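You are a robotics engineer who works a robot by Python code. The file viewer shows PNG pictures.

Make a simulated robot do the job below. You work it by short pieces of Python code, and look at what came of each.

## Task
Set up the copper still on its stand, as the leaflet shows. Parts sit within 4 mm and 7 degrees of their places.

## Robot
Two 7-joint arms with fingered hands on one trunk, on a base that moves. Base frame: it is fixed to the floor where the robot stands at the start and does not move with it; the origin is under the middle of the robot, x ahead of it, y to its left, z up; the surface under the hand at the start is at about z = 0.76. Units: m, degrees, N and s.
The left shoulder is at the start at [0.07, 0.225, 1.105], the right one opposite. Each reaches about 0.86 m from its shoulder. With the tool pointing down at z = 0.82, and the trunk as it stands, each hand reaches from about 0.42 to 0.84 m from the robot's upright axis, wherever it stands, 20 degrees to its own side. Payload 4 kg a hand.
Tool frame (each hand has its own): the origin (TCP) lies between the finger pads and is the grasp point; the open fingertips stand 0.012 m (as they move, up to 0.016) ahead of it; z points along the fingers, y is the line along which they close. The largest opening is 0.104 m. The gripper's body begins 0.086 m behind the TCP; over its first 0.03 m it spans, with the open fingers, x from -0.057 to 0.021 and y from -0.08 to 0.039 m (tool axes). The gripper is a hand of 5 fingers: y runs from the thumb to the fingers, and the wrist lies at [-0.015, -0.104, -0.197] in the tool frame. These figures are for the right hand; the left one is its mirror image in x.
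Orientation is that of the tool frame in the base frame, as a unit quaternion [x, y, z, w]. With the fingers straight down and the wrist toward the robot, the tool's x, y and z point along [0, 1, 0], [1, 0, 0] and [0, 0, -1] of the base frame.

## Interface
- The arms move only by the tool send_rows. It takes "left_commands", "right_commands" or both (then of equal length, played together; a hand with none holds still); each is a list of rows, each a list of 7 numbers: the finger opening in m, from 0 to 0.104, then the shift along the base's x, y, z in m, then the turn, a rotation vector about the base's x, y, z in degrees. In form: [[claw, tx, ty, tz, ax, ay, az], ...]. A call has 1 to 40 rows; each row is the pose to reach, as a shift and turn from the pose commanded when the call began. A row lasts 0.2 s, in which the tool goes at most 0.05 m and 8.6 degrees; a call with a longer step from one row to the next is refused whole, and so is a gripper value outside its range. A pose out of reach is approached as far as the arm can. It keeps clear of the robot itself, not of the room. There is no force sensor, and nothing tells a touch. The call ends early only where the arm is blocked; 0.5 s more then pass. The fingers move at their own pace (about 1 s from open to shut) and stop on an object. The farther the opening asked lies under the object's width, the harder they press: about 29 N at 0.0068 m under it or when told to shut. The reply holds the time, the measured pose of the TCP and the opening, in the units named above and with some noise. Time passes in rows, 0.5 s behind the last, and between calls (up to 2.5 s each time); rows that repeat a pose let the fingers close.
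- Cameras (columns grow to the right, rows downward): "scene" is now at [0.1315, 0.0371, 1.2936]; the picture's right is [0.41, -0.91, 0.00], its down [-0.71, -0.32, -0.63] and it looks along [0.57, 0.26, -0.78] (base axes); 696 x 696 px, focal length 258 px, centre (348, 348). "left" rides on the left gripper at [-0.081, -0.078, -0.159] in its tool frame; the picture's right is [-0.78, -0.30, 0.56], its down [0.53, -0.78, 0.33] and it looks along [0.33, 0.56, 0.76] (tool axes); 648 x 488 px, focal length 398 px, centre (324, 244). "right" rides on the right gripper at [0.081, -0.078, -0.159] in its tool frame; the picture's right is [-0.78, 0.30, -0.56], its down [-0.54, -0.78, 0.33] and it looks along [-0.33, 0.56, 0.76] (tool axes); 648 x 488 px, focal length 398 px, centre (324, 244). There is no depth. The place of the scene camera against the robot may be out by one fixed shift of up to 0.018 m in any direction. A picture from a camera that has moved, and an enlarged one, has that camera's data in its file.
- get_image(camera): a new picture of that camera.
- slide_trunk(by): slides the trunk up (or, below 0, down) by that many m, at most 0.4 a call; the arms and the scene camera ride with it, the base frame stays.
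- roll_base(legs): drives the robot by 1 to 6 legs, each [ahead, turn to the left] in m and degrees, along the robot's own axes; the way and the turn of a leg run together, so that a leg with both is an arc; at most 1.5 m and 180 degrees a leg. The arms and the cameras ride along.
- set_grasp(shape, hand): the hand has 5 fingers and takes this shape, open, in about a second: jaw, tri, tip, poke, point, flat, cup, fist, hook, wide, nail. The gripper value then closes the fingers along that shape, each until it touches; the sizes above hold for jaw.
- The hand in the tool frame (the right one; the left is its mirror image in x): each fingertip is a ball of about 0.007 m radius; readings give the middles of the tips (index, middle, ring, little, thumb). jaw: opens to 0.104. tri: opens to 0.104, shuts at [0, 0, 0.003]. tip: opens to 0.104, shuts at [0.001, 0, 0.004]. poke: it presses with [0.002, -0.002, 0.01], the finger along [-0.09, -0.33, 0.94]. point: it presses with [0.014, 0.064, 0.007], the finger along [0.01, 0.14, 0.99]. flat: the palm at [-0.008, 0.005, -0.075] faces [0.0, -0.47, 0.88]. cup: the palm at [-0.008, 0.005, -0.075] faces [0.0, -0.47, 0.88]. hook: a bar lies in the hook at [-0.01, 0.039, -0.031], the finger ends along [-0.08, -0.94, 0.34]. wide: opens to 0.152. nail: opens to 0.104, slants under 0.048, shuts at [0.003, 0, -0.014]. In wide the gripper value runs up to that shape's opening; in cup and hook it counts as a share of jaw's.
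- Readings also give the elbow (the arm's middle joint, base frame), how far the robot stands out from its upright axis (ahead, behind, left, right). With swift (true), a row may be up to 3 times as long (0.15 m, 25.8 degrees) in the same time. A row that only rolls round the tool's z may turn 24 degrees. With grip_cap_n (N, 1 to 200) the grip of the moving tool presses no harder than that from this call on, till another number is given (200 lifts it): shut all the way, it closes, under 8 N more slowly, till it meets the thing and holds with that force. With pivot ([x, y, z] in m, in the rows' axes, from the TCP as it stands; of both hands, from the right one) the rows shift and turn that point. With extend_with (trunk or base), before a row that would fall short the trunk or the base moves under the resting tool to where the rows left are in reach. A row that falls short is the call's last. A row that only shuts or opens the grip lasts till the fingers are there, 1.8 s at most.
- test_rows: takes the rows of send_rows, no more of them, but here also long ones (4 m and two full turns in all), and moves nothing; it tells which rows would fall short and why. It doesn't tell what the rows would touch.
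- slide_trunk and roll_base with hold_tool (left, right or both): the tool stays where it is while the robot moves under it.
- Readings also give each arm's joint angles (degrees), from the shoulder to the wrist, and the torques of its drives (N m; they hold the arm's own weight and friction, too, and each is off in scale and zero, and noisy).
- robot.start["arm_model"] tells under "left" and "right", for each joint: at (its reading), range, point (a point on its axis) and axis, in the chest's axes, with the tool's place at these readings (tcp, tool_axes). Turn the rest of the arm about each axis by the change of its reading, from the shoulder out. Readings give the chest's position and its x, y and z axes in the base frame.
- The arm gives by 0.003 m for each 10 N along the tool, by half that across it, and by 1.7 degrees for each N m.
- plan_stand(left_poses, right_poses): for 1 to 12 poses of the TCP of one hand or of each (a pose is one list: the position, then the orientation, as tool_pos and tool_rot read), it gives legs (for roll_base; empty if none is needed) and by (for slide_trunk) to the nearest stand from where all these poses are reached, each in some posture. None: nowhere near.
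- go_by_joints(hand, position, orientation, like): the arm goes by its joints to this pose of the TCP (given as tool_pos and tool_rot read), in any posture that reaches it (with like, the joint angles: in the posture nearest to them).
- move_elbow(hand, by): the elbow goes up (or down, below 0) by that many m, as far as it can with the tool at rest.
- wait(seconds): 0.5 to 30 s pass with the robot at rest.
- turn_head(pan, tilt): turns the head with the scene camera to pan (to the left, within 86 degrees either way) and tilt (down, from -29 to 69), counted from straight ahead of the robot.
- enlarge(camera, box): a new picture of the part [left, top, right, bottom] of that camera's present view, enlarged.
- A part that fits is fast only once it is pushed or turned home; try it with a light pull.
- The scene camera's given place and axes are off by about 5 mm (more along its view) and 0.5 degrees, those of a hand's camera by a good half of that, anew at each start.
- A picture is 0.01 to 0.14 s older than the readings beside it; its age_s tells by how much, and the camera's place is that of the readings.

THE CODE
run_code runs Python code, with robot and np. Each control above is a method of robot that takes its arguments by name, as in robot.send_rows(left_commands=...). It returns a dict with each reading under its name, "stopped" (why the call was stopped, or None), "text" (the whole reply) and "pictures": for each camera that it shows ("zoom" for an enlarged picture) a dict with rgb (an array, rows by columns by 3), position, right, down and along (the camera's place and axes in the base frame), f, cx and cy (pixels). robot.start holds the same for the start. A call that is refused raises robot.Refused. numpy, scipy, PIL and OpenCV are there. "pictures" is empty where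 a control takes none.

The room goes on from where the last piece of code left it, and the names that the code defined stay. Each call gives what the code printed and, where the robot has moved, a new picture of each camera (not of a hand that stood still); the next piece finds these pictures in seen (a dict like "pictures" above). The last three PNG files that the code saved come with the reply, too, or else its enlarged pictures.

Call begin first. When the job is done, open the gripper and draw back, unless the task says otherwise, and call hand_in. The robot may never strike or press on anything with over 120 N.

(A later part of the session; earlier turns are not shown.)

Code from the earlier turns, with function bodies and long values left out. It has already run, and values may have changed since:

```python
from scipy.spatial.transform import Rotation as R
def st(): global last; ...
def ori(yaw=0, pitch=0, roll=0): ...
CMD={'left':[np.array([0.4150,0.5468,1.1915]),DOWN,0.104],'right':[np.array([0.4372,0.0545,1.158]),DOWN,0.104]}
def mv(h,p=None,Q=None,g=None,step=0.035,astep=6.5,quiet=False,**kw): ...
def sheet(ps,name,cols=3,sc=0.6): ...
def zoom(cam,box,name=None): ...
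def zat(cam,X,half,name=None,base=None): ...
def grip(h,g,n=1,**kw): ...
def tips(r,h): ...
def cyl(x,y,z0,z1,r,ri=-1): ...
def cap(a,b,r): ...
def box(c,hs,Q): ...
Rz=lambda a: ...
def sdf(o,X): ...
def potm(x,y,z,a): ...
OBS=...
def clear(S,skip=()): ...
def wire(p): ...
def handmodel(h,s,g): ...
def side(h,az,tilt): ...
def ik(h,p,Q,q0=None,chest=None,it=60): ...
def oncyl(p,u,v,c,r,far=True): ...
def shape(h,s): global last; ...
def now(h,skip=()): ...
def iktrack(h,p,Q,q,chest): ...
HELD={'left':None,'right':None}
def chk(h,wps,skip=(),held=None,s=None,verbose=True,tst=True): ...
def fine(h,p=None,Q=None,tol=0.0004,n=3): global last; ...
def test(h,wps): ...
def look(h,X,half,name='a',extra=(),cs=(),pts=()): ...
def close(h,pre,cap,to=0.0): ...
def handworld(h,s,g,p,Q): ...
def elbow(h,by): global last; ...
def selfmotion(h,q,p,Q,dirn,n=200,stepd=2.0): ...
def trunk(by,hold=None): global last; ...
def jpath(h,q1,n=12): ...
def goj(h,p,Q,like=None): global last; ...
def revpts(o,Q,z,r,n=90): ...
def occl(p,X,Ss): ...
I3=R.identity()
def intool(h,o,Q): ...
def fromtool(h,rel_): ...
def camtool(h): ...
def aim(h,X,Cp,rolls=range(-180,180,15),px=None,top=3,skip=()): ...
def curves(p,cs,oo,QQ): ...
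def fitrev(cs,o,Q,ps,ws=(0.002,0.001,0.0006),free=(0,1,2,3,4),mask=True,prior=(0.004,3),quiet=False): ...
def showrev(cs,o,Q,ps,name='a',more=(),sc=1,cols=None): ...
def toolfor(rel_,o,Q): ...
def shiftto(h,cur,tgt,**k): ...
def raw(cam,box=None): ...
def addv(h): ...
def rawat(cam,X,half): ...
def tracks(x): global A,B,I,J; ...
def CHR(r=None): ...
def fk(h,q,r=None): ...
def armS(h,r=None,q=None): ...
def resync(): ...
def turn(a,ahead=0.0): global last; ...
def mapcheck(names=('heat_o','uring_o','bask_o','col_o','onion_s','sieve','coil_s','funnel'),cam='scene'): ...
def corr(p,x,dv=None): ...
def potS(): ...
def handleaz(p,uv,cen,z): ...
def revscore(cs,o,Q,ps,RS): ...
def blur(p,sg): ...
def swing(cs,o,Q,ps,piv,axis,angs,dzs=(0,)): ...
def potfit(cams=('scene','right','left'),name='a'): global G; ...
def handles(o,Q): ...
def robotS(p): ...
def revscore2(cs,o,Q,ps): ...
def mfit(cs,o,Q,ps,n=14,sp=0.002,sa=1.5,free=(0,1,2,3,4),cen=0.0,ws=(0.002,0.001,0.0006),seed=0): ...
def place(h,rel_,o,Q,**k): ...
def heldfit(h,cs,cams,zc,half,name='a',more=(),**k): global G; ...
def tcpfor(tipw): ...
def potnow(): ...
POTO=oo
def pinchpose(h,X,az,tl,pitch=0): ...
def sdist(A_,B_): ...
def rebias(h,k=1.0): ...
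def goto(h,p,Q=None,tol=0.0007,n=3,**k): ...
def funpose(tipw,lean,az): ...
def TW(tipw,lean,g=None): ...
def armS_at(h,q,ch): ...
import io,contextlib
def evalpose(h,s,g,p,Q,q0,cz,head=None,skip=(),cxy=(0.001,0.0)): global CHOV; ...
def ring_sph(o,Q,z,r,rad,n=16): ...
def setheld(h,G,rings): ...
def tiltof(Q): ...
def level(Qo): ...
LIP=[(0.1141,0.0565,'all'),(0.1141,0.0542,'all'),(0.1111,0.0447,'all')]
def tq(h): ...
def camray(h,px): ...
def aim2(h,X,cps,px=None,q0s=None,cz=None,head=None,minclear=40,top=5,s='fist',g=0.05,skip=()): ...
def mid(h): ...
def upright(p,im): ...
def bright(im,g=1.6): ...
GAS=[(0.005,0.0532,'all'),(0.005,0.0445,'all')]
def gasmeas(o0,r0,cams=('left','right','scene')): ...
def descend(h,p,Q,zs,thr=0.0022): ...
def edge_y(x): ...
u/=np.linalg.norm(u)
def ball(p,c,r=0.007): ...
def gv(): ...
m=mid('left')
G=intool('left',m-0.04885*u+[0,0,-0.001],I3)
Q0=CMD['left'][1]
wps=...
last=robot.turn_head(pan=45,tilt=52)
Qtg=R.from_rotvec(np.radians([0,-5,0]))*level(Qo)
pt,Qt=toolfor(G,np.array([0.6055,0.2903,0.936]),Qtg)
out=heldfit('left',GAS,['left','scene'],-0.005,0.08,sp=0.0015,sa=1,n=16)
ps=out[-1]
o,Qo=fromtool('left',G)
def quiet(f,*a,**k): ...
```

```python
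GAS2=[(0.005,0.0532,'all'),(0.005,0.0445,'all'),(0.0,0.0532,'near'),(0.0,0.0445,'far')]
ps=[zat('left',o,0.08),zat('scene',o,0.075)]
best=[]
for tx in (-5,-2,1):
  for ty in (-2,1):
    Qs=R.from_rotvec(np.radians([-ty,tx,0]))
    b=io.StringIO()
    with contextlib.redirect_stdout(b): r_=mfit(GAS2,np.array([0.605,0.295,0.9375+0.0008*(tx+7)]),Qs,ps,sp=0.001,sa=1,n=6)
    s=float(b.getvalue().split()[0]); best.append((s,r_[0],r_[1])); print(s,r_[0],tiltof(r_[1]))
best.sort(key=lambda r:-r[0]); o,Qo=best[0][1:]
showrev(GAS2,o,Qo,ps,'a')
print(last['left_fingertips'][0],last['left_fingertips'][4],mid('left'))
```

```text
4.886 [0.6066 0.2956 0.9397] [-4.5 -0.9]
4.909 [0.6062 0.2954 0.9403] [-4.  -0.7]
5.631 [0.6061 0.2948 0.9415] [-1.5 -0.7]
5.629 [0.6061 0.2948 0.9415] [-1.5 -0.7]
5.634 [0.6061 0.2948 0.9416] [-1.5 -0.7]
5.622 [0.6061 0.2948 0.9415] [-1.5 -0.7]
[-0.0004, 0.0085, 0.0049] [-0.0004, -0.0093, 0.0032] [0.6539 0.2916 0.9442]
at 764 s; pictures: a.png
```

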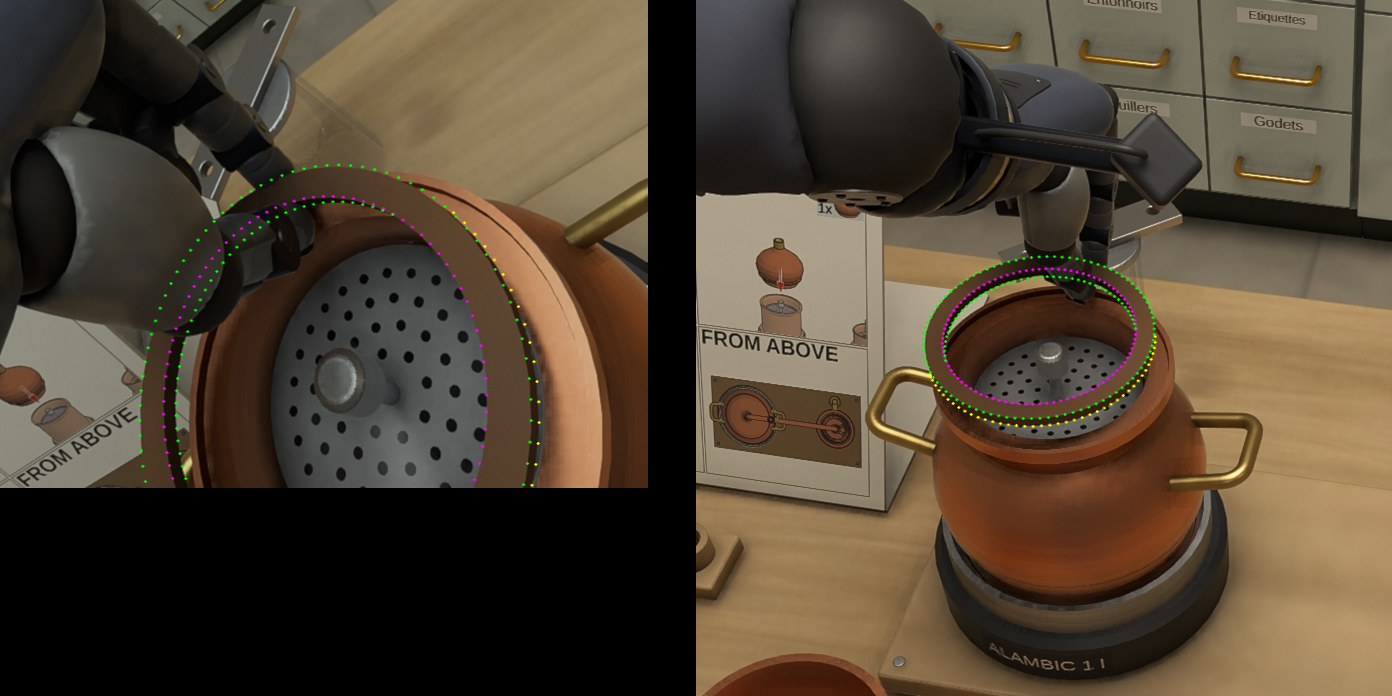

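```python
def gfit(h='left',model=None,cams=('left','scene'),half=0.078,txs=(-3,0,3),name='a',zc=0.0):
    global G
    model=model or GAS2
    o,Qo=fromtool(h,G)
    ps=[zat(c,o+[0,0,zc],half) for c in cams]; best=[]
    for tx in txs:
        for ty in (-1.5,1.5):
            Qs=R.from_rotvec(np.radians([-ty,tx,0]))*Qo
            b=io.StringIO()
            with contextlib.redirect_stdout(b): r_=mfit(model,o+[0,0,0.0008*tx],Qs,ps,sp=0.0012,sa=1,n=6)
            best.append((float(b.getvalue().split()[0]),r_[0],r_[1]))
    best.sort(key=lambda r:-r[0]); s,o,Qo=best[0]
    G=intool(h,o,Qo); print('fit',[round(b[0],2) for b in best],o,tiltof(Qo),G[0])
    showrev(model,o,Qo,ps,name); return o,Qo,ps
G=intool('left',o,Qo)
Qtg=R.from_rotvec(np.radians([0,-4.5,0]))*level(Qo)
pt,Qt=toolfor(G,np.array([0.6053,0.2900,0.9335]),Qtg)
goto('left',pt,Qt,step=0.005,n=2)
o,Qo,ps=gfit(); print(np.round(tq('left'),1))
```

```text
left pos [0.6524 0.2864 0.9425] err mm [-0.1 -0.9 -0.3] deg [0.42 0.39 0.09] gap 0.0 q [54.0, 97.6, -83.2, 111.8, 25.5, -39.4, 85.6] trunk 1.2501 stop None
fit [5.34, 5.31, 5.31, 5.3, 4.48, 4.28] [0.6054 0.2875 0.9311] [-5.8  0.2] [ 0.0034 -0.0482  0.0022]
[ 5.1 12.2  8.5  0.2 -0.5  0.1 -0. ]
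at 766 s; pictures: scene, left, a.png
```

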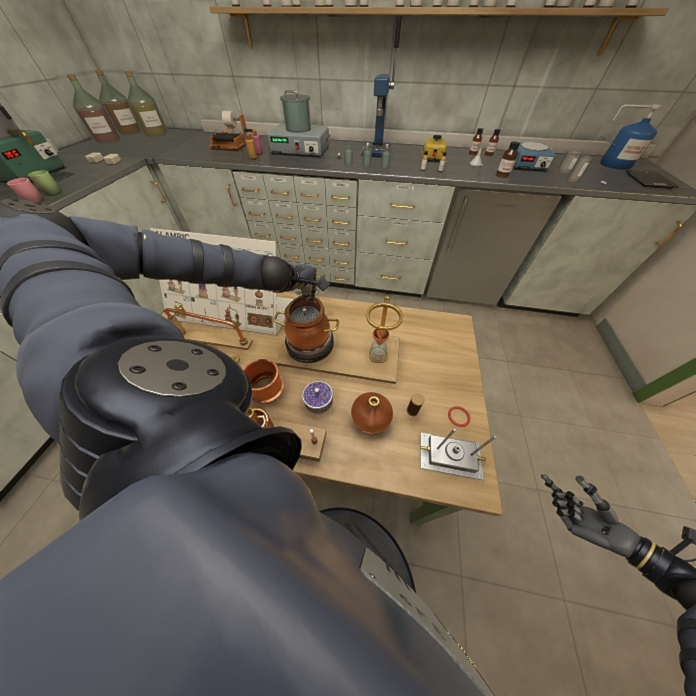

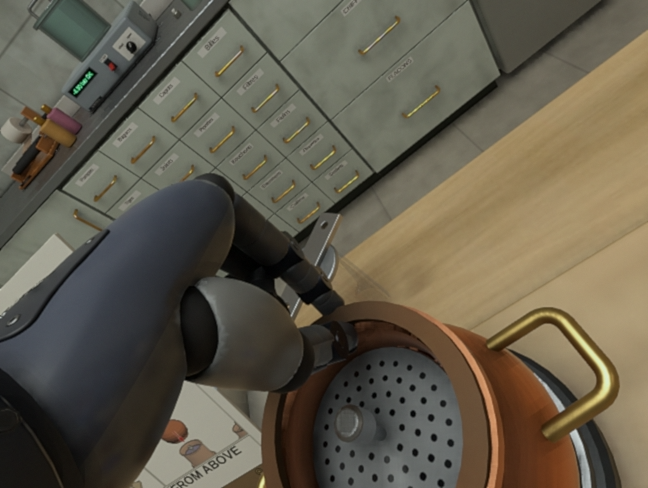

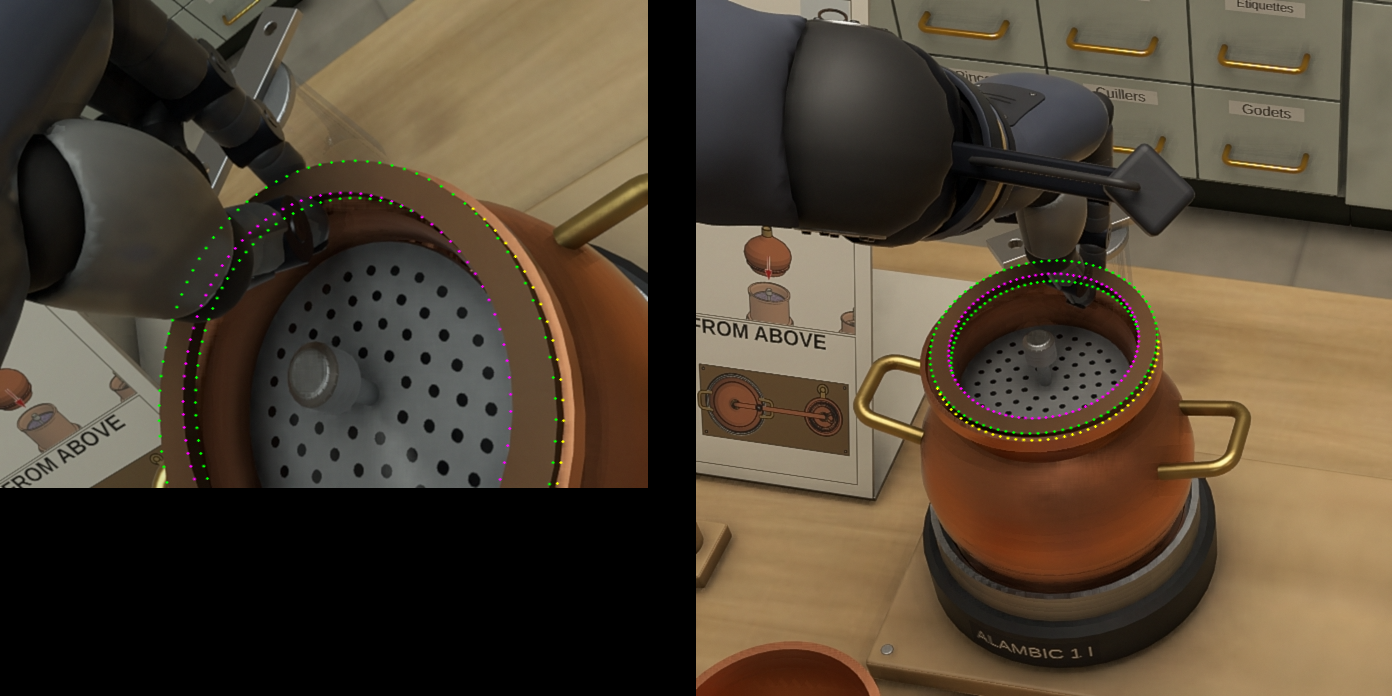

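```python
mv('left',CMD['left'][0]+[0.0002,0.0022,-0.0012],step=0.003)
o,Qo,ps=gfit(); print(np.round(tq('left'),1))
for p in ps: print('pot',quiet(mfit,LIP[:1],np.array(POTO),I3,[p],free=(0,1),sp=0.0005)[0])
```

```text
left pos [0.6514 0.2883 0.9401] err mm [-1.3 -1.2 -1.5] deg [ 0.44  0.55 -0.07] gap 0.0 q [53.9, 97.8, -83.4, 111.6, 25.2, -38.9, 85.9] trunk 1.2501 stop None
fit [4.54, 4.45, 4.4, 4.4, 3.89, 3.83] [0.6036 0.2883 0.9317] [-3.9 -0.3] [ 0.0023 -0.0484 -0.0008]
[ 4.7 13.2  8.3 -0.  -0.6  0.1  0. ]
pot [0.6048 0.291  0.8139]
pot [0.6064 0.2925 0.8139]
at 766 s; pictures: scene, a.png
```

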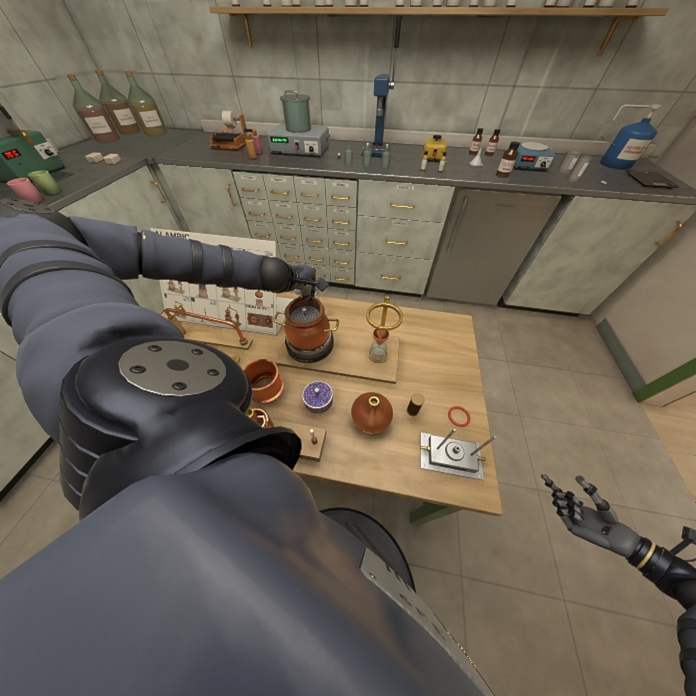

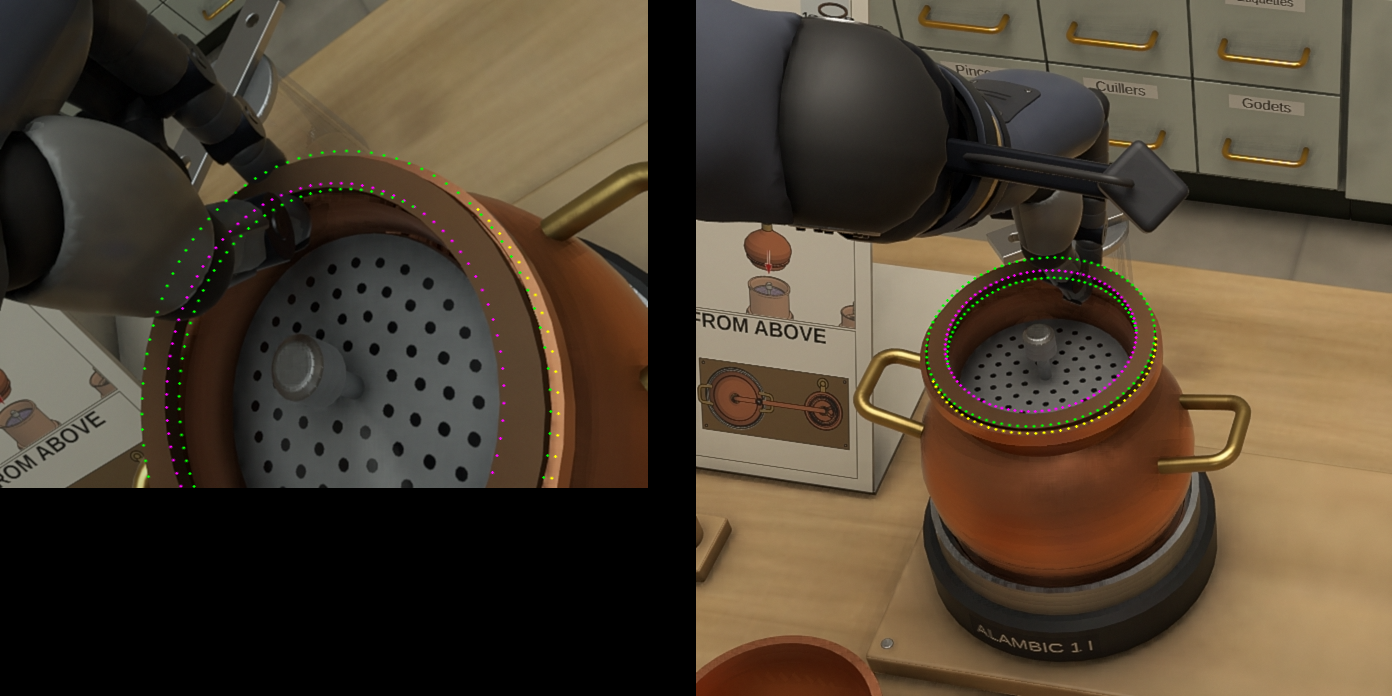

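```python
b0=zat('scene',[0.6055,0.2903,0.93],0.065)
mv('left',CMD['left'][0]+[0.0006,0.0005,-0.0005],quiet=True)
grip('left',0.0,n=2,grip_cap_n=2)
for g_ in (0.008,0.013,0.02): grip('left',g_,n=1)
HELD['left']=None
mv('left',CMD['left'][0]+[0,0,0.03],step=0.008,quiet=True)
mv('left',CMD['left'][0]+[-0.015,0.04,0.025],step=0.02)
b1=zat('scene',[0.6055,0.2903,0.93],0.065); b2=zat('left',[0.6055,0.2903,0.93],0.075)
sheet([bright(b0['rgb'],1.3),bright(b1['rgb'],1.3),bright(b2['rgb'],1.3)],'a',3,0.85)
```

```text
left pos [0.6395 0.33   0.9974] err mm [1.2 0.  1.3] deg [-0.21  0.38 -0.06] gap 0.0199 q [56.2, 108.1, -79.9, 114.1, 39.5, -34.6, 72.3] trunk 1.2486 stop None
at 774 s; pictures: scene, left, a.png
```

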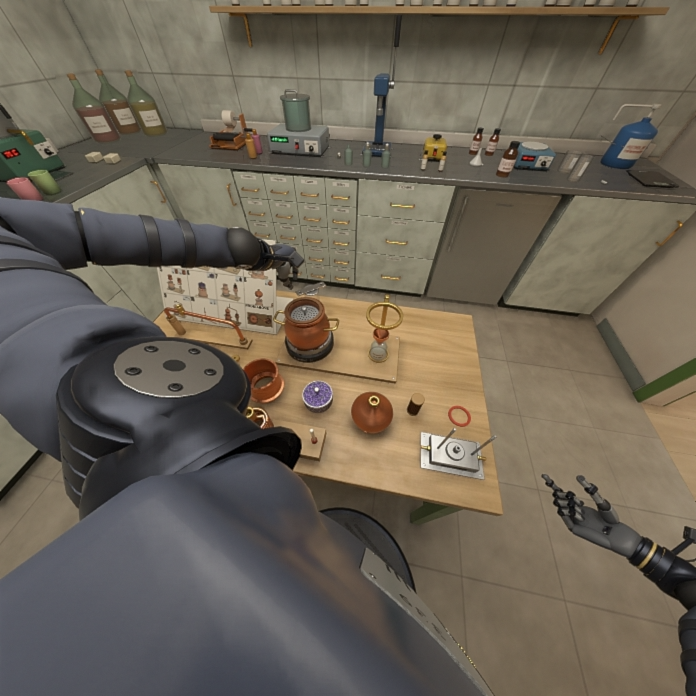

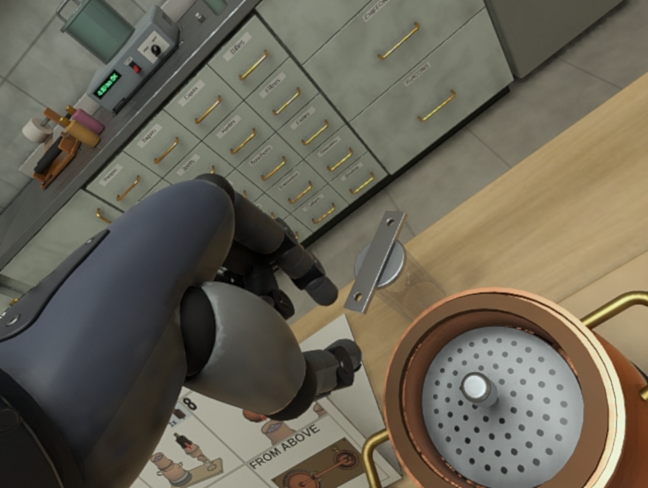

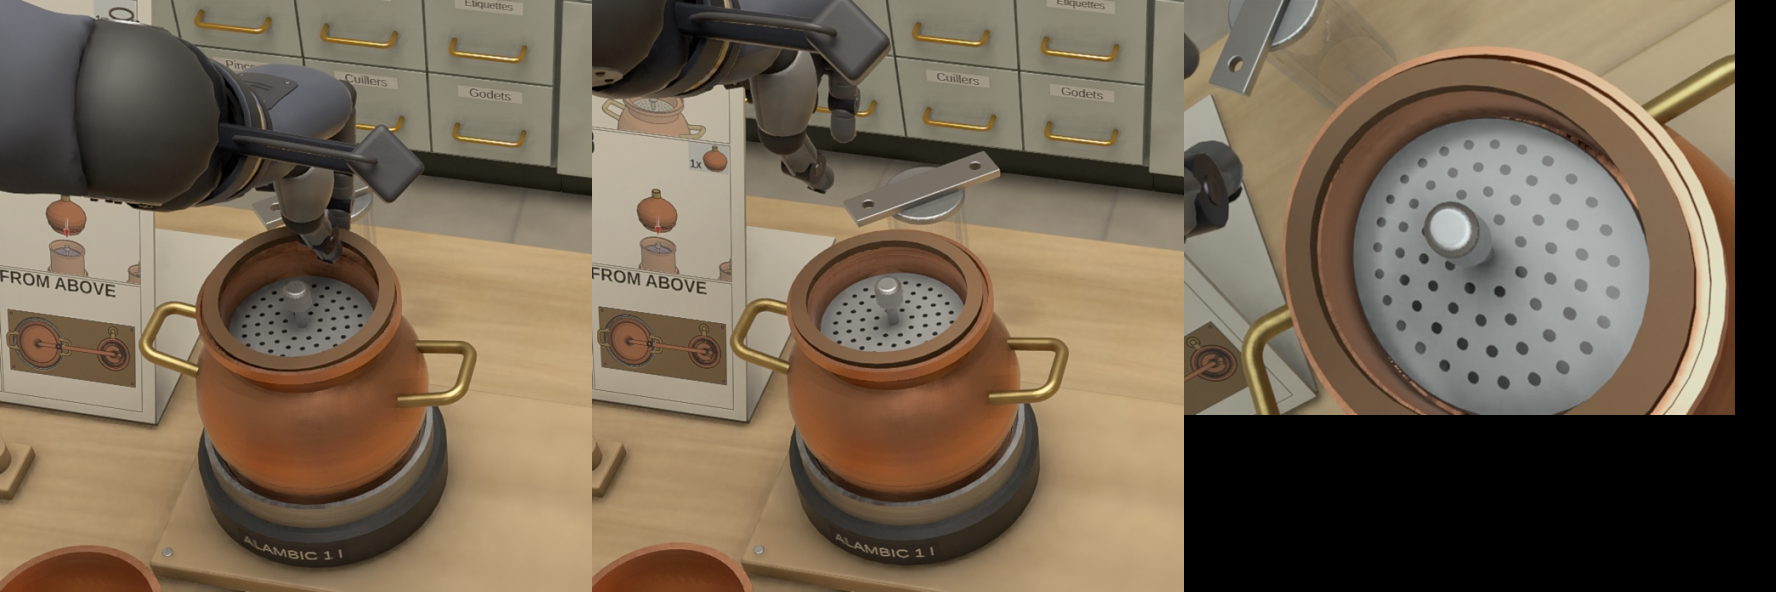

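```python
b2=zat('left',[0.6055,0.2903,0.93],0.085)
GAS3=[(0.005,0.0532,'all'),(0.005,0.0445,'all'),(0.0,0.0445,'far')]
r_=mfit(GAS3,np.array([0.6055,0.2905,0.925]),I3,[b1,b2],sp=0.001,sa=1,n=20); print(tiltof(r_[1]))
r2=mfit(LIP[:1],np.array(POTO),I3,[b1,b2],free=(0,1,2),sp=0.0007)
showrev(GAS3,r_[0],r_[1],[b1,b2],'a')
```

```text
5.917 [0.6043 0.2911 0.9264] axis [0.0065 0.0065]
5.914 [0.6043 0.2911 0.9264] axis [0.0061 0.0067]
5.913 [0.6043 0.2911 0.9264] axis [0.0064 0.0064]
[0.4 0.4]
5.439 [0.604  0.2893 0.8157] axis [0. 0.]
5.439 [0.604  0.2893 0.8157] axis [0. 0.]
5.439 [0.604  0.2893 0.8157] axis [0. 0.]
at 774 s; pictures: a.png
```

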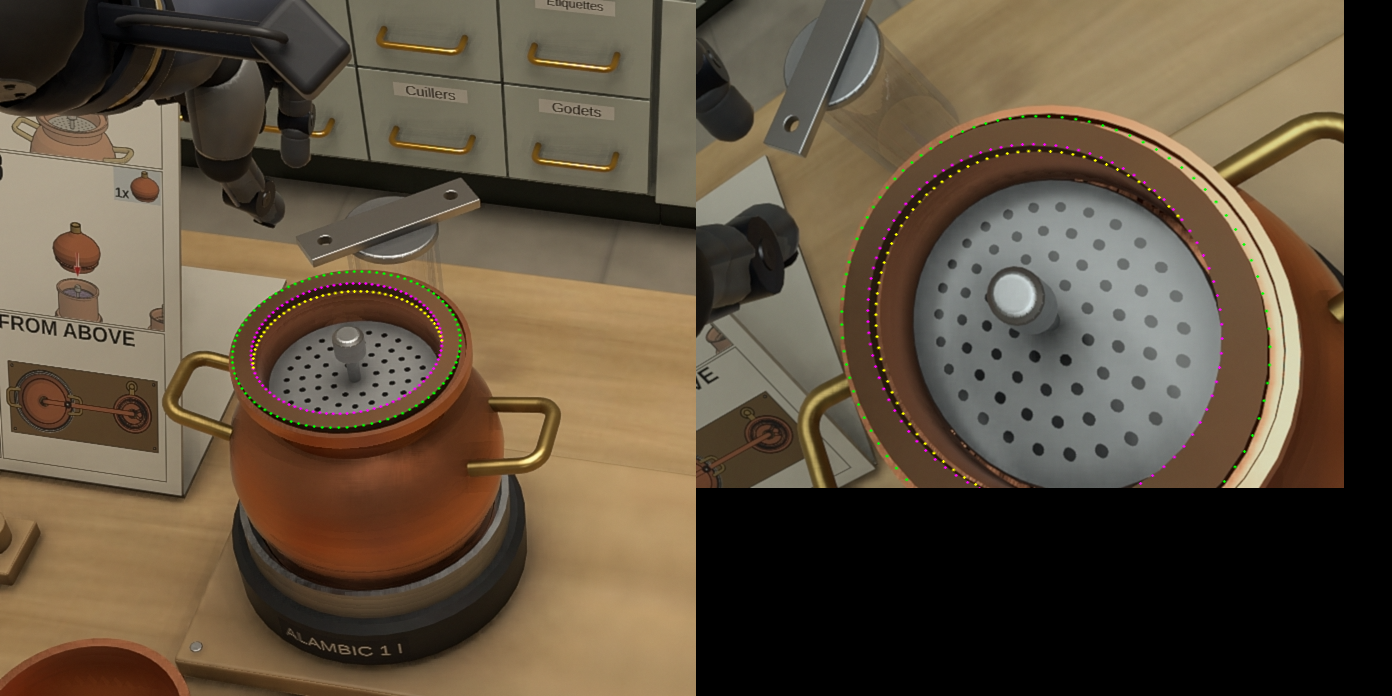

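```python
OBS['gasket']=[cyl(0.6052,0.291,0.925,0.931,0.0535,0.0445)]
OBS['red']=[cyl(0.507,-0.196,0.76,0.765,0.03)]
chk('right',[([0.40,-0.43,0.95],CMD['right'][1],0.068),([0.42,-0.42,1.12],CMD['right'][1],0.068)])
mv('right',[0.40,-0.43,0.95],quiet=True); mv('right',[0.42,-0.42,1.12])
COL=np.array([0.4198,0.3524])
for head in [-15,0,10]:
  for cz in [1.3,1.38]:
    for yaw in [-30,0,30]:
        q,err,mg,chd,ca,el=evalpose('left','wide',0.115,[*COL,0.828],ori(yaw,0),[25,60,-30,100,90,-70,-15],cz,head=head,skip=['col'])
        q2,err2,mg2,chd2,ca2,el2=evalpose('left','wide',0.115,[0.605,0.29,0.99],ori(yaw,0),q,cz,head=head,skip=['col'])
        print(head,cz,yaw,round(err,4),np.round(q),round(mg),chd[:2],ca[:1],'|',round(err2,4),np.round(q2),round(mg2))
```

```text
[ 0.4  -0.43  0.95] hand [(86, 'table'), (129, 'fixture'), (191, 'red')] arm [(223, 'table')] held [] ik 0.0 [ 22  34 -13  74 106 -81  96]
[ 0.42 -0.42  1.12] hand [(183, 'fixture'), (189, 'table'), (261, 'red')] arm [(308, 'table')] held [] ik 0.0 [ 34  39 -12  89 108 -82 121]
every row is in reach
right pos [ 0.4211 -0.4213  1.1196] err mm [ 1.1 -1.3 -0.4] deg [-0.09 -0.1   0.09] gap 0.0714 q [33.5, 38.6, -12.1, 88.6, 107.7, -82.6, 120.4] trunk 1.251 stop None
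-15 1.3 -30 0.0002 [ -5.  92. -59. 108. 126.  11. -49.] 36 [(41, 'white'), (47, 'heater')] [(126, 'coil')] | 0.0001 [-43. 113.   7. 101.  99. -13.   5.] 23
-15 1.3 0 0.0 [ -3.  90. -60. 116. -16. -36. 116.] 28 [(43, 'coil'), (43, 'holder')] [(92, 'coil')] | 0.0 [ 24.  77. -36. 109.  47. -57.  51.] 35
-15 1.3 30 0.0 [-16.  81. -40. 120.   2. -61. 119.] 24 [(31, 'coil'), (45, 'holder')] [(77, 'coil')] | 0.0 [ 32.  68. -41. 110.  34. -83.  80.] 32
-15 1.38 -30 0.0 [-32.  69. -20.  94.  51.  -5.   7.] 34 [(41, 'white'), (47, 'heater')] [(126, 'coil')] | 0.0 [ 11.  68. -25.  94.  69. -42.  -3.] 50
-15 1.38 0 0.0 [-38.  53.  -5. 102.   5. -29.  59.] 28 [(43, 'coil'), (43, 'holder')] [(92, 'coil')] | 0.0 [  9.  64. -24. 102.  36. -55.  46.] 42
-15 1.38 30 0.0 [-31.  47. -10. 105.  -5. -54.  87.] 35 [(31, 'coil'), (45, 'holder')] [(77, 'coil')] | 0.0 [ 14.  54. -24. 103.  20. -79.  73.] 36
0 1.3 -30 0.0 [ -2.  68. -32. 103.  62. -28.  -6.] 41 [(41, 'white'), (47, 'heater')] [(126, 'coil')] | 0.0 [ 43.  50. -40.  89.  65. -62.  -6.] 53
0 1.3 0 0.0 [ -9.  62. -26. 111.  20. -43.  49.] 33 [(43, 'coil'), (43, 'holder')] [(92, 'coil')] | 0.0 [ 42.  48. -43.  98.  40. -70.  36.] 45
0 1.3 30 0.0 [ -6.  51. -26. 114.   5. -68.  75.] 30 [(31, 'coil'), (45, 'holder')] [(77, 'coil')] | 0.0 [ 45.  42. -46.  98.  25. -89.  66.] 26
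0 1.38 -30 0.0 [ -1.  57. -35.  89.  66. -24. -21.] 55 [(41, 'white'), (47, 'heater')] [(126, 'coil')] | 0.0 [ 35.  44. -38.  82.  61. -55. -12.] 60
0 1.38 0 0.0 [-10.  48. -24.  97.  17. -36.  38.] 47 [(43, 'coil'), (43, 'holder')] [(92, 'coil')] | 0.0 [ 31.  41. -36.  91.  32. -63.  31.] 52
0 1.38 30 0.0 [ -9.  39. -22. 100.  -4. -57.  69.] 44 [(31, 'coil'), (45, 'holder')] [(77, 'coil')] | 0.0 [ 30.  31. -32.  91.  10. -81.  58.] 34
10 1.3 -30 0.0 [ 13.  53. -37.  98.  61. -42. -17.] 46 [(41, 'white'), (47, 'heater')] [(126, 'coil')] | 0.0 [ 52.  34. -47.  79.  63. -64. -11.] 51
10 1.3 0 0.0 [  7.  50. -35. 106.  25. -49.  33.] 38 [(43, 'coil'), (43, 'holder')] [(92, 'coil')] | 0.0 [ 50.  33. -48.  88.  38. -71.  30.] 44
10 1.3 30 0.0 [  7.  41. -34. 108.   5. -70.  64.] 36 [(31, 'coil'), (45, 'holder')] [(77, 'coil')] | 0.0 [ 50.  26. -49.  88.  20. -87.  60.] 28
10 1.38 -30 0.0 [ 11.  45. -38.  84.  64. -35. -29.] 60 [(41, 'white'), (47, 'heater')] [(126, 'coil')] | 0.0 [ 45.  30. -44.  72.  59. -58. -18.] 53
10 1.38 0 0.0 [  4.  40. -33.  92.  21. -40.  26.] 52 [(43, 'coil'), (43, 'holder')] [(92, 'coil')] | 0.0 [ 40.  27. -43.  81.  30. -63.  24.] 50
10 1.38 30 0.0 [  3.  32. -31.  94.  -3. -58.  61.] 50 [(31, 'coil'), (45, 'holder')] [(77, 'coil')] | 0.0 [ 39.  19. -40.  81.   8. -79.  54.] 36
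at 778 s; pictures: scene, right
```

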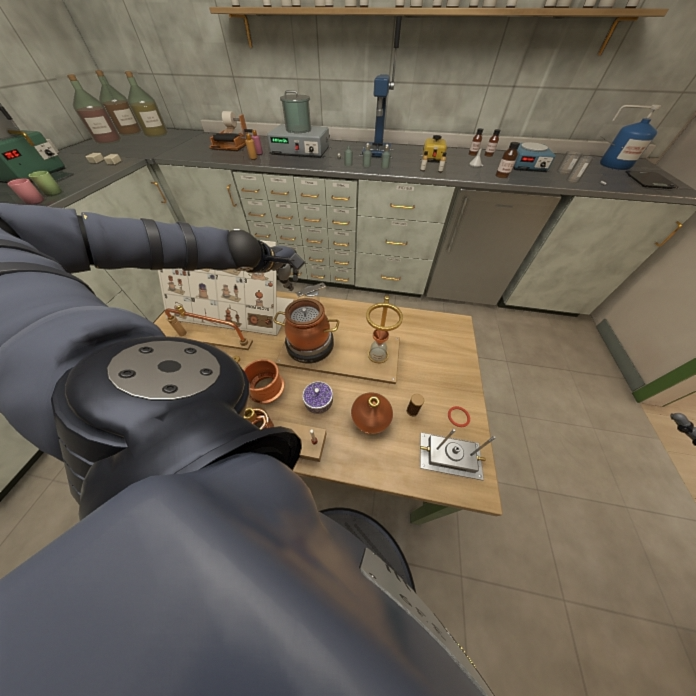

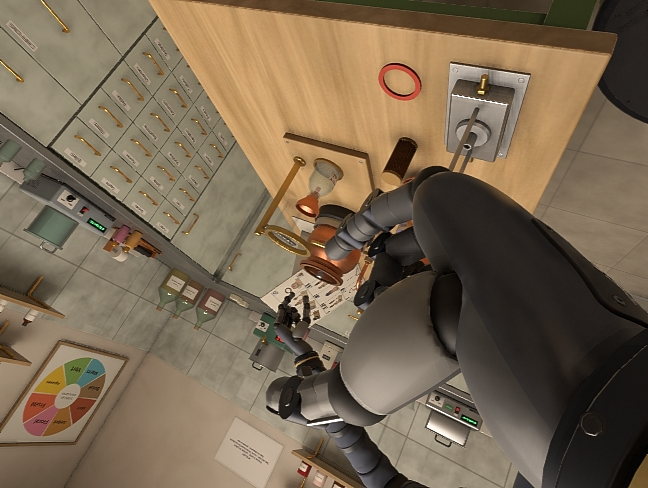

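```python
trunk(0.11)
mv('left',[0.58,0.12,1.14],ori(-30,0))
turn(37)
last=robot.turn_head(pan=15,tilt=55)
print(last['robot x, y, heading']); st(); now('left'); now('right')
shape('left','wide'); grip('left',0.115)
print(last['left_fingertips'])
S=handworld('left','wide',0.10,np.zeros(3),I3)
for s in S:
    if s[2]>-0.07 and abs(s[1])>0.02: print(np.round(s*1000),end=' ')
```

```text
left pos [0.6389 0.3298 1.1059] err mm [ 0.6 -0.2 -0.2] deg [-0.21  0.38 -0.06] gap 0.0199 q [58.7, 107.8, -82.1, 114.0, 39.3, -35.0, 71.7] trunk 1.3602 stop None
right pos [ 0.4197 -0.4211  1.2295] err mm [-0.3 -1.1 -0.5] deg [-0.06 -0.23  0.34] gap 0.0714 q [33.8, 38.9, -12.3, 88.5, 108.0, -82.4, 120.3] trunk 1.3602 stop None
left pos [0.5816 0.1203 1.141 ] err mm [1.6 0.3 1. ] deg [ 0.24  0.27 -0.25] gap 0.0199 q [57.3, 89.2, -61.3, 124.3, 65.1, -56.9, 39.4] trunk 1.3603 stop None
None
[0.0004, 0.0016, 9.1] [0.0012, -0.0009, 1.3592] [[0.9874, 0.1584, -0.0002], [-0.1584, 0.9874, 0.0002], [0.0002, -0.0002, 1.0]]
[0.0004, 0.0016, 9.1]
left hand [(274, 'gasket'), (276, 'coil'), (277, 'pot'), (287, 'col')] arm [(411, 'coil'), (458, 'gasket')] elbow [0.003, 0.563, 1.3552]
right hand [(243, 'uring'), (281, 'post'), (290, 'fixture'), (323, 'funnel')] arm [(241, 'fixture'), (337, 'table')] elbow [0.2953, -0.3861, 1.156]
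[[-0.0061, 0.0639, -0.0005], [0.011, 0.0637, 0.0008], [0.0269, 0.0649, -0.0035], [0.0432, 0.0616, -0.0213], [-0.0009, -0.0648, -0.0019]]
[-10.  33. -64.  10.] [ -9.  37. -57.  10.] [ -9.  40. -51.  10.] [ -9.  44. -45.  10.] [ -8.  48. -39.  10.] [ -8.  52. -32.  10.] [ -8.  52. -32.   9.] [ -8.  54. -27.   9.] [ -7.  55. -21.   8.] [ -7.  57. -15.   8.] [ -7.  58. -10.   8.] [ -7.  58. -10.   8.] [-6. 58. -3.  8.] [-6. 57.  3.  7.] [ 10.  35. -66.  10.] [ 10.  38. -60.  10.] [ 10.  42. -53.  10.] [ 10.  46. -47.  10.] [ 10.  49. -40.  10.] [ 11.  53. -34.  10.] [ 11.  53. -34.   9.] [ 11.  54. -28.   9.] [ 11.  56. -22.   8.] [ 11.  57. -16.   8.] [ 11.  59. -10.   8.] [ 11.  59. -10.   8.] [11. 58. -3.  8.] [11. 57.  3.  7.] [ 29.  32. -69.  10.] [ 29.  36. -62.  10.] [ 29.  40. -56.  10.] [ 29.  44. -50.  10.] [ 29.  48. -43.  10.] [ 28.  52. -37.  10.] [ 28.  52. -37.   9.] [ 28.  53. -31.   9.] [ 28.  55. -25.   8.] [ 28.  56. -20.   8.] [ 28.  58. -14.   8.] [ 28.  58. -14.   8.] [28. 58. -7.  8.] [28. 57. -1.  7.] [ 46.  33. -67.  10.] [ 45.  38. -61.  10.] [ 45.  43. -54.  10.] [ 45.  48. -48.  10.] [ 45.  48. -48.   9.] [ 45.  51. -43.   9.] [ 45.  53. -37.   8.] [ 44.  55. -32.   8.] [ 44.  57. -27.   8.] [ 44.  57. -27.   8.] [ 44.  57. -21.   8.] [ 44.  57. -14.   7.] [ -2. -43. -69.  16.] [ -1. -49. -60.  15.] [ -1. -54. -50.  14.] [ -1. -54. -50.  11.] [ -1. -56. -44.  11.] [ -1. -57. -37.  10.] [ -1. -59. -31.  10.] [ -1. -60. -25.   9.] [ -0. -62. -18.   9.] [ -0. -62. -18.   9.] [ -0. -60. -11.   8.] [ -0. -59.  -4.   8.] [  0. -58.   2.   8.] [ 11.  61. -33.  10.]
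at 790 s; pictures: scene, right, left
```

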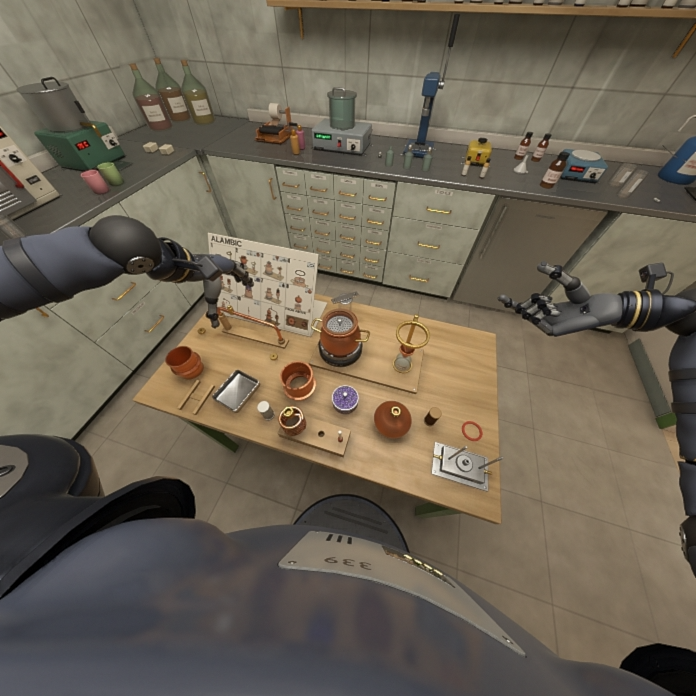

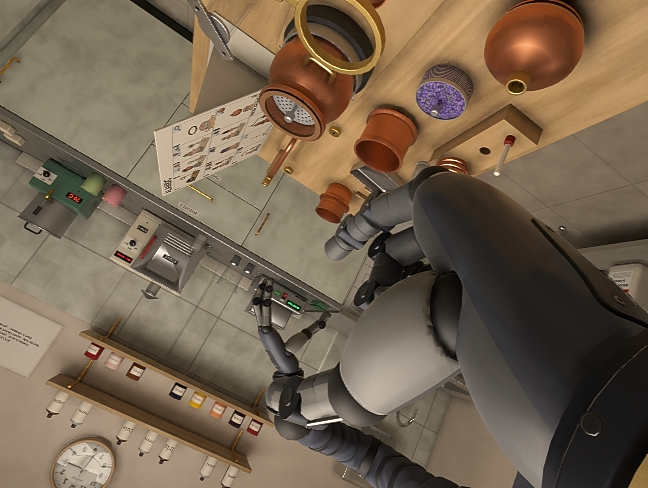

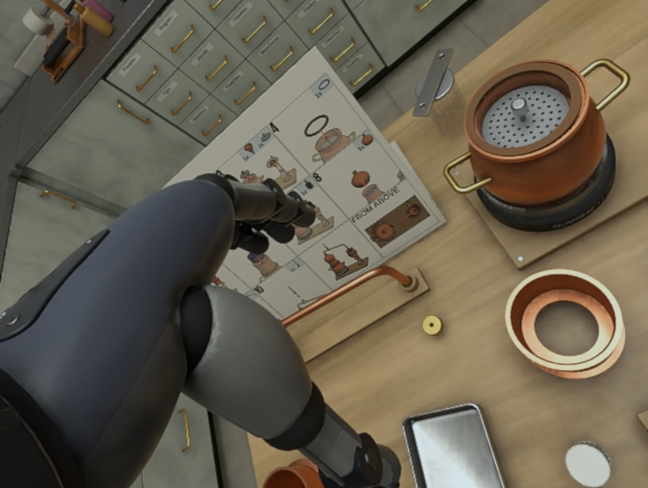

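```python
z1=zoom('scene',[205,235,325,335]); z2=zoom('left',[180,150,450,330])
c1=zat('left',[*COL,0.81],0.07); c2=zat('scene',[*COL,0.81],0.07); c3=zat('right',[*COL,0.81],0.07)
COLM=[(0.0847,0.050,'all'),(0.0847,0.045,'all'),(0.019,0.0525,'near'),((0.022,0.082),0.050,'sil')]
r_=mfit(COLM,np.array([*COL,0.760]),I3,[c1,c2,c3],free=(0,1,2),sp=0.001)
showrev(COLM,r_[0],I3,[c1,c2,c3],'a')
sheet([z1,z2],'b',2,1.1)
```

```text
4.957 [0.4203 0.3534 0.7592] axis [0. 0.]
4.956 [0.4204 0.3533 0.7588] axis [0. 0.]
4.956 [0.4204 0.3533 0.7587] axis [0. 0.]
at 790 s; pictures: a.png, b.png
```

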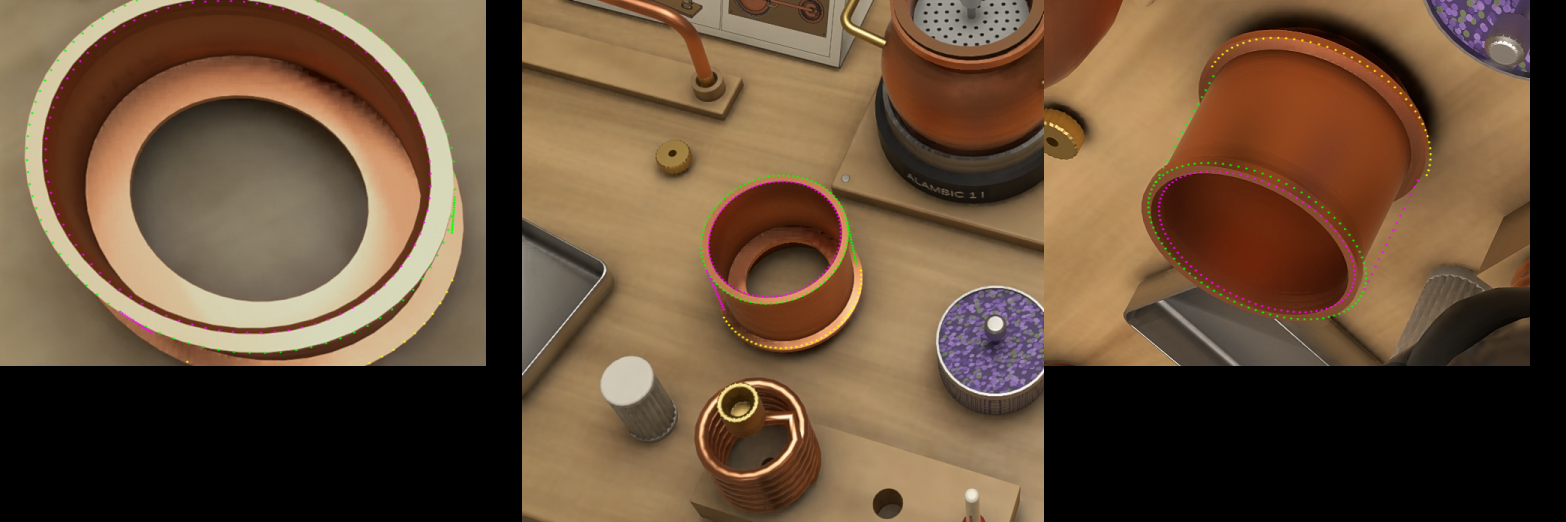

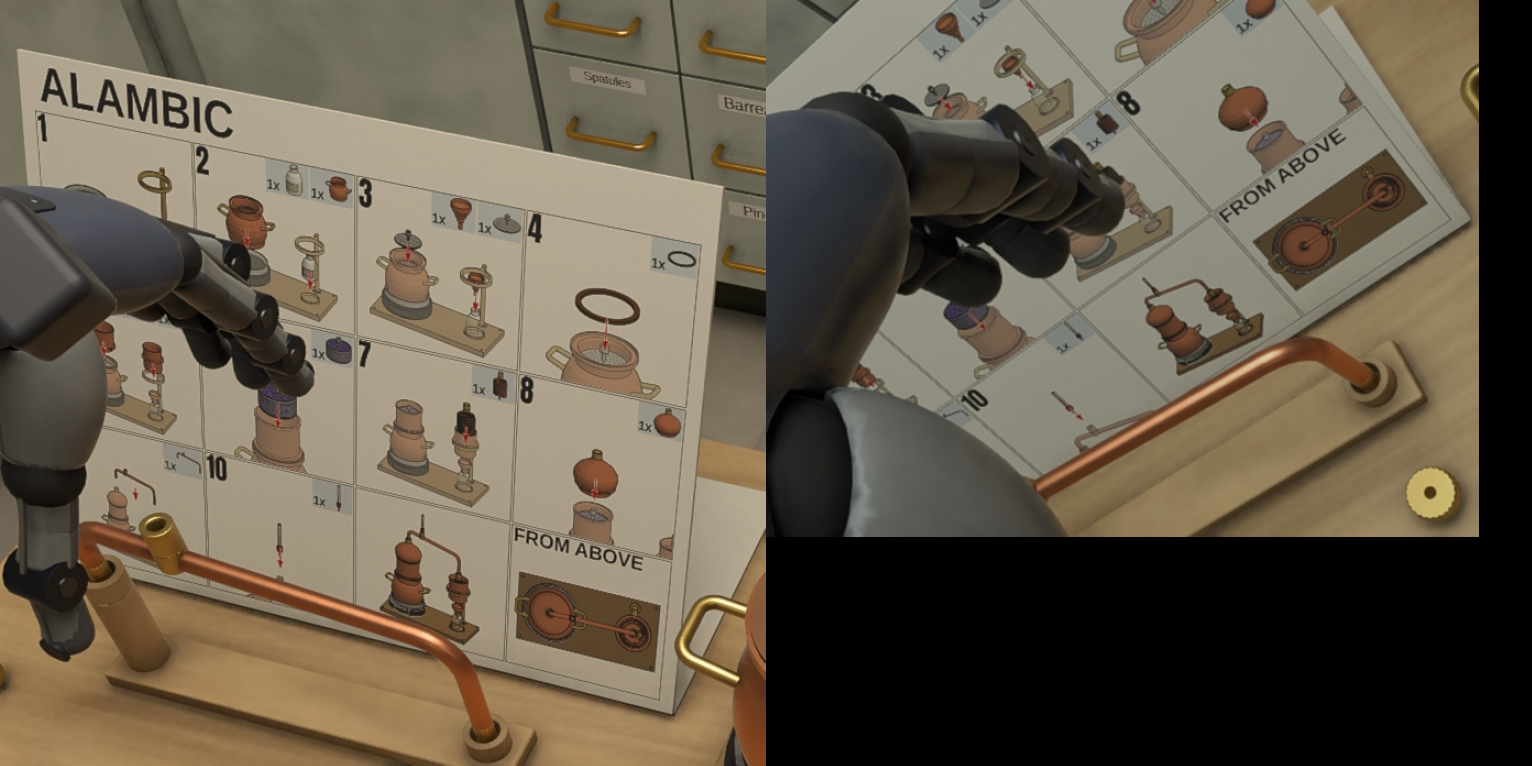

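```python
COL=np.array([0.4202,0.353])
XM=np.array([0.6052,0.2902,0.935])
A=aim2('right',XM,[[0.40,-0.05,1.02],[0.45,-0.1,1.05],[0.35,-0.02,1.03]],top=6,minclear=55,q0s=[last['right_joint angles'],[30,40,-40,80,90,-50,-20]])
Qw=ori(-10,0.5)
pw=np.r_[COL,0.8345]-Qw.apply([0.005,0,0])
chk('left',[(pw+[0,0,0.15],Qw,0.118),(pw+[0,0,0.03],Qw,0.118),(pw,Qw,0.118)])
```

```text
193 [ 0.45 -0.1   1.05] [0.437 0.086 0.995] [-10.  10. -20. 110.  52. -47. 120.] 33 [(79, 'onion'), (91, 'fixture')] [(97, 'fixture')] [ 0.08 -0.27  1.04]
194 [ 0.45 -0.1   1.05] [0.437 0.086 0.995] [-10.   9. -19. 110.  52. -48. 118.] 32 [(79, 'onion'), (91, 'fixture')] [(97, 'fixture')] [ 0.07 -0.26  1.03]
205 [ 0.45 -0.1   1.05] [0.441 0.093 1.022] [-10.   1. -13. 114.  49. -61. 136.] 24 [(107, 'onion'), (120, 'fixture')] [(127, 'fixture')] [ 0.07 -0.22  1.03]
205 [ 0.45 -0.1   1.05] [0.441 0.093 1.022] [-10.   1. -14. 114.  49. -61. 137.] 24 [(107, 'onion'), (120, 'fixture')] [(127, 'fixture')] [ 0.07 -0.22  1.03]
222 [ 0.45 -0.1   1.05] [0.454 0.095 1.047] [ -8.  -7.  -8. 116.  48. -72. 154.] 16 [(118, 'fixture'), (137, 'onion')] [(147, 'fixture')] [ 0.08 -0.18  1.03]
222 [ 0.45 -0.1   1.05] [0.454 0.095 1.047] [ -8.  -7.  -8. 116.  48. -72. 154.] 16 [(118, 'fixture'), (137, 'onion')] [(147, 'fixture')] [ 0.08 -0.17  1.03]
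[0.419 0.348 0.984] hand [(86, 'gasket'), (88, 'pot'), (107, 'coil')] arm [(242, 'coil')] held [] ik 0.0 [ 44  71 -72 117  40 -42  42]
[0.419 0.348 0.864] hand [(20, 'col'), (49, 'coil'), (50, 'pot')] arm [(130, 'coil')] held [] ik 0.0 [ 34  61 -75 101  25 -31  48]
[0.419 0.348 0.834] hand [(9, 'col'), (40, 'white'), (48, 'coil')] arm [(104, 'coil')] held [] ik 0.0 [ 31  58 -75  96  21 -28  49]
every row is in reach
at 790 s; pictures: scene
```

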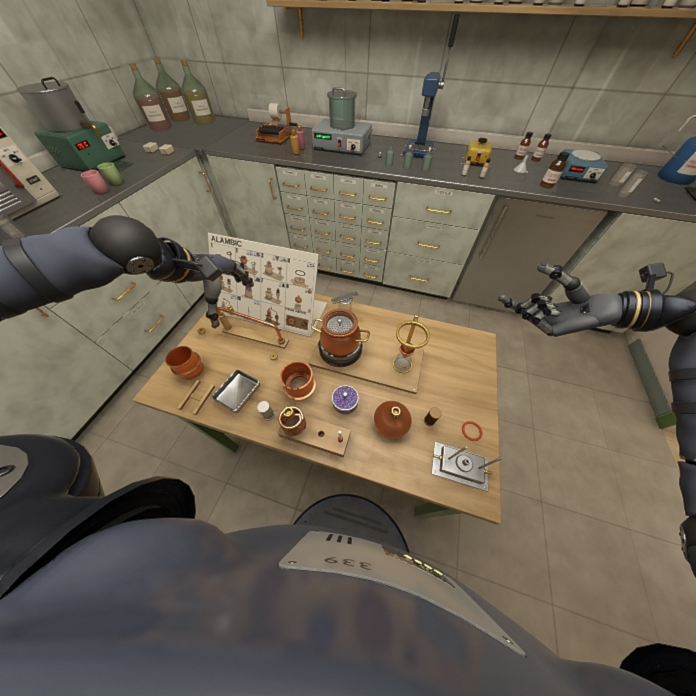

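```python
A=aim2('right',XM,[[0.46,-0.17,1.04]],top=3,minclear=55,q0s=[last['right_joint angles']])
_,cp,pr,Qr,qr=A[0][:5]
print(jpath('right',qr))
goj('right',pr,Qr,list(qr))
mv('left',pw+[0,0,0.15],Qw,g=0.118,quiet=True)
goto('left',pw+[0,0,0.025],Qw,step=0.025)
c1=zat('left',[*COL,0.83],0.085); c2=zat('scene',[*COL,0.83],0.08)
COLM=[(0.0847,0.050,'all'),(0.0847,0.045,'all')]
r_=mfit(COLM,np.array([*COL,0.760]),I3,[c1],free=(0,1),sp=0.001)
T_=tips(last,'left'); print(np.linalg.norm(T_[:,:2]-r_[0][:2],axis=1),T_[:,2])
showrev(COLM,r_[0],I3,[c1,c2],'a')
```

```text
162 [ 0.46 -0.17  1.04] [0.437 0.022 1.019] [-11.  20. -14. 113.  73. -53. 128.] 31 [(84, 'fixture'), (102, 'onion')] [(111, 'fixture')] [ 0.09 -0.33  1.05]
185 [ 0.46 -0.17  1.04] [0.449 0.024 1.045] [ -9.  13.  -7. 116.  70. -66. 149.] 23 [(110, 'fixture'), (131, 'onion')] [(136, 'fixture')] [ 0.09 -0.29  1.04]
298 [ 0.46 -0.17  1.04] [ 0.587 -0.033  0.986] [ 16.  13.  -0.  72. 101. -66. -81.] 36 [(59, 'uring'), (107, 'fixture')] [(71, 'fixture')] [ 0.23 -0.27  1.06]
((84, 'fixture'), (111, 'fixture'))
right pos [0.4376 0.0214 1.0177] err mm [ 0.9 -0.8 -1.2] deg [-0.05  0.09  0.07] gap 0.0714 q [-10.3, 21.1, -14.1, 113.1, 73.0, -52.6, 128.6] trunk 1.3606 stop None
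right hand [(83, 'fixture'), (95, 'onion'), (139, 'brown'), (145, 'uring')] arm [(111, 'fixture'), (236, 'brown')] elbow [0.0885, -0.3328, 1.054]
left pos [0.4196 0.348  0.8602] err mm [ 0.3 -0.1  0.7] deg [-0.04 -0.07 -0.14] gap 0.1186 q [32.5, 60.5, -73.5, 100.1, 24.9, -30.8, 47.0] trunk 1.3599 stop None
5.728 [0.4183 0.3531 0.76  ] axis [0. 0.]
5.727 [0.4183 0.3531 0.76  ] axis [0. 0.]
5.723 [0.4183 0.3531 0.76  ] axis [0. 0.]
[0.0681 0.069  0.0717 0.0753 0.0644] [0.8621 0.8608 0.8642 0.8852 0.8614]
at 798 s; pictures: scene, right, left, a.png
```

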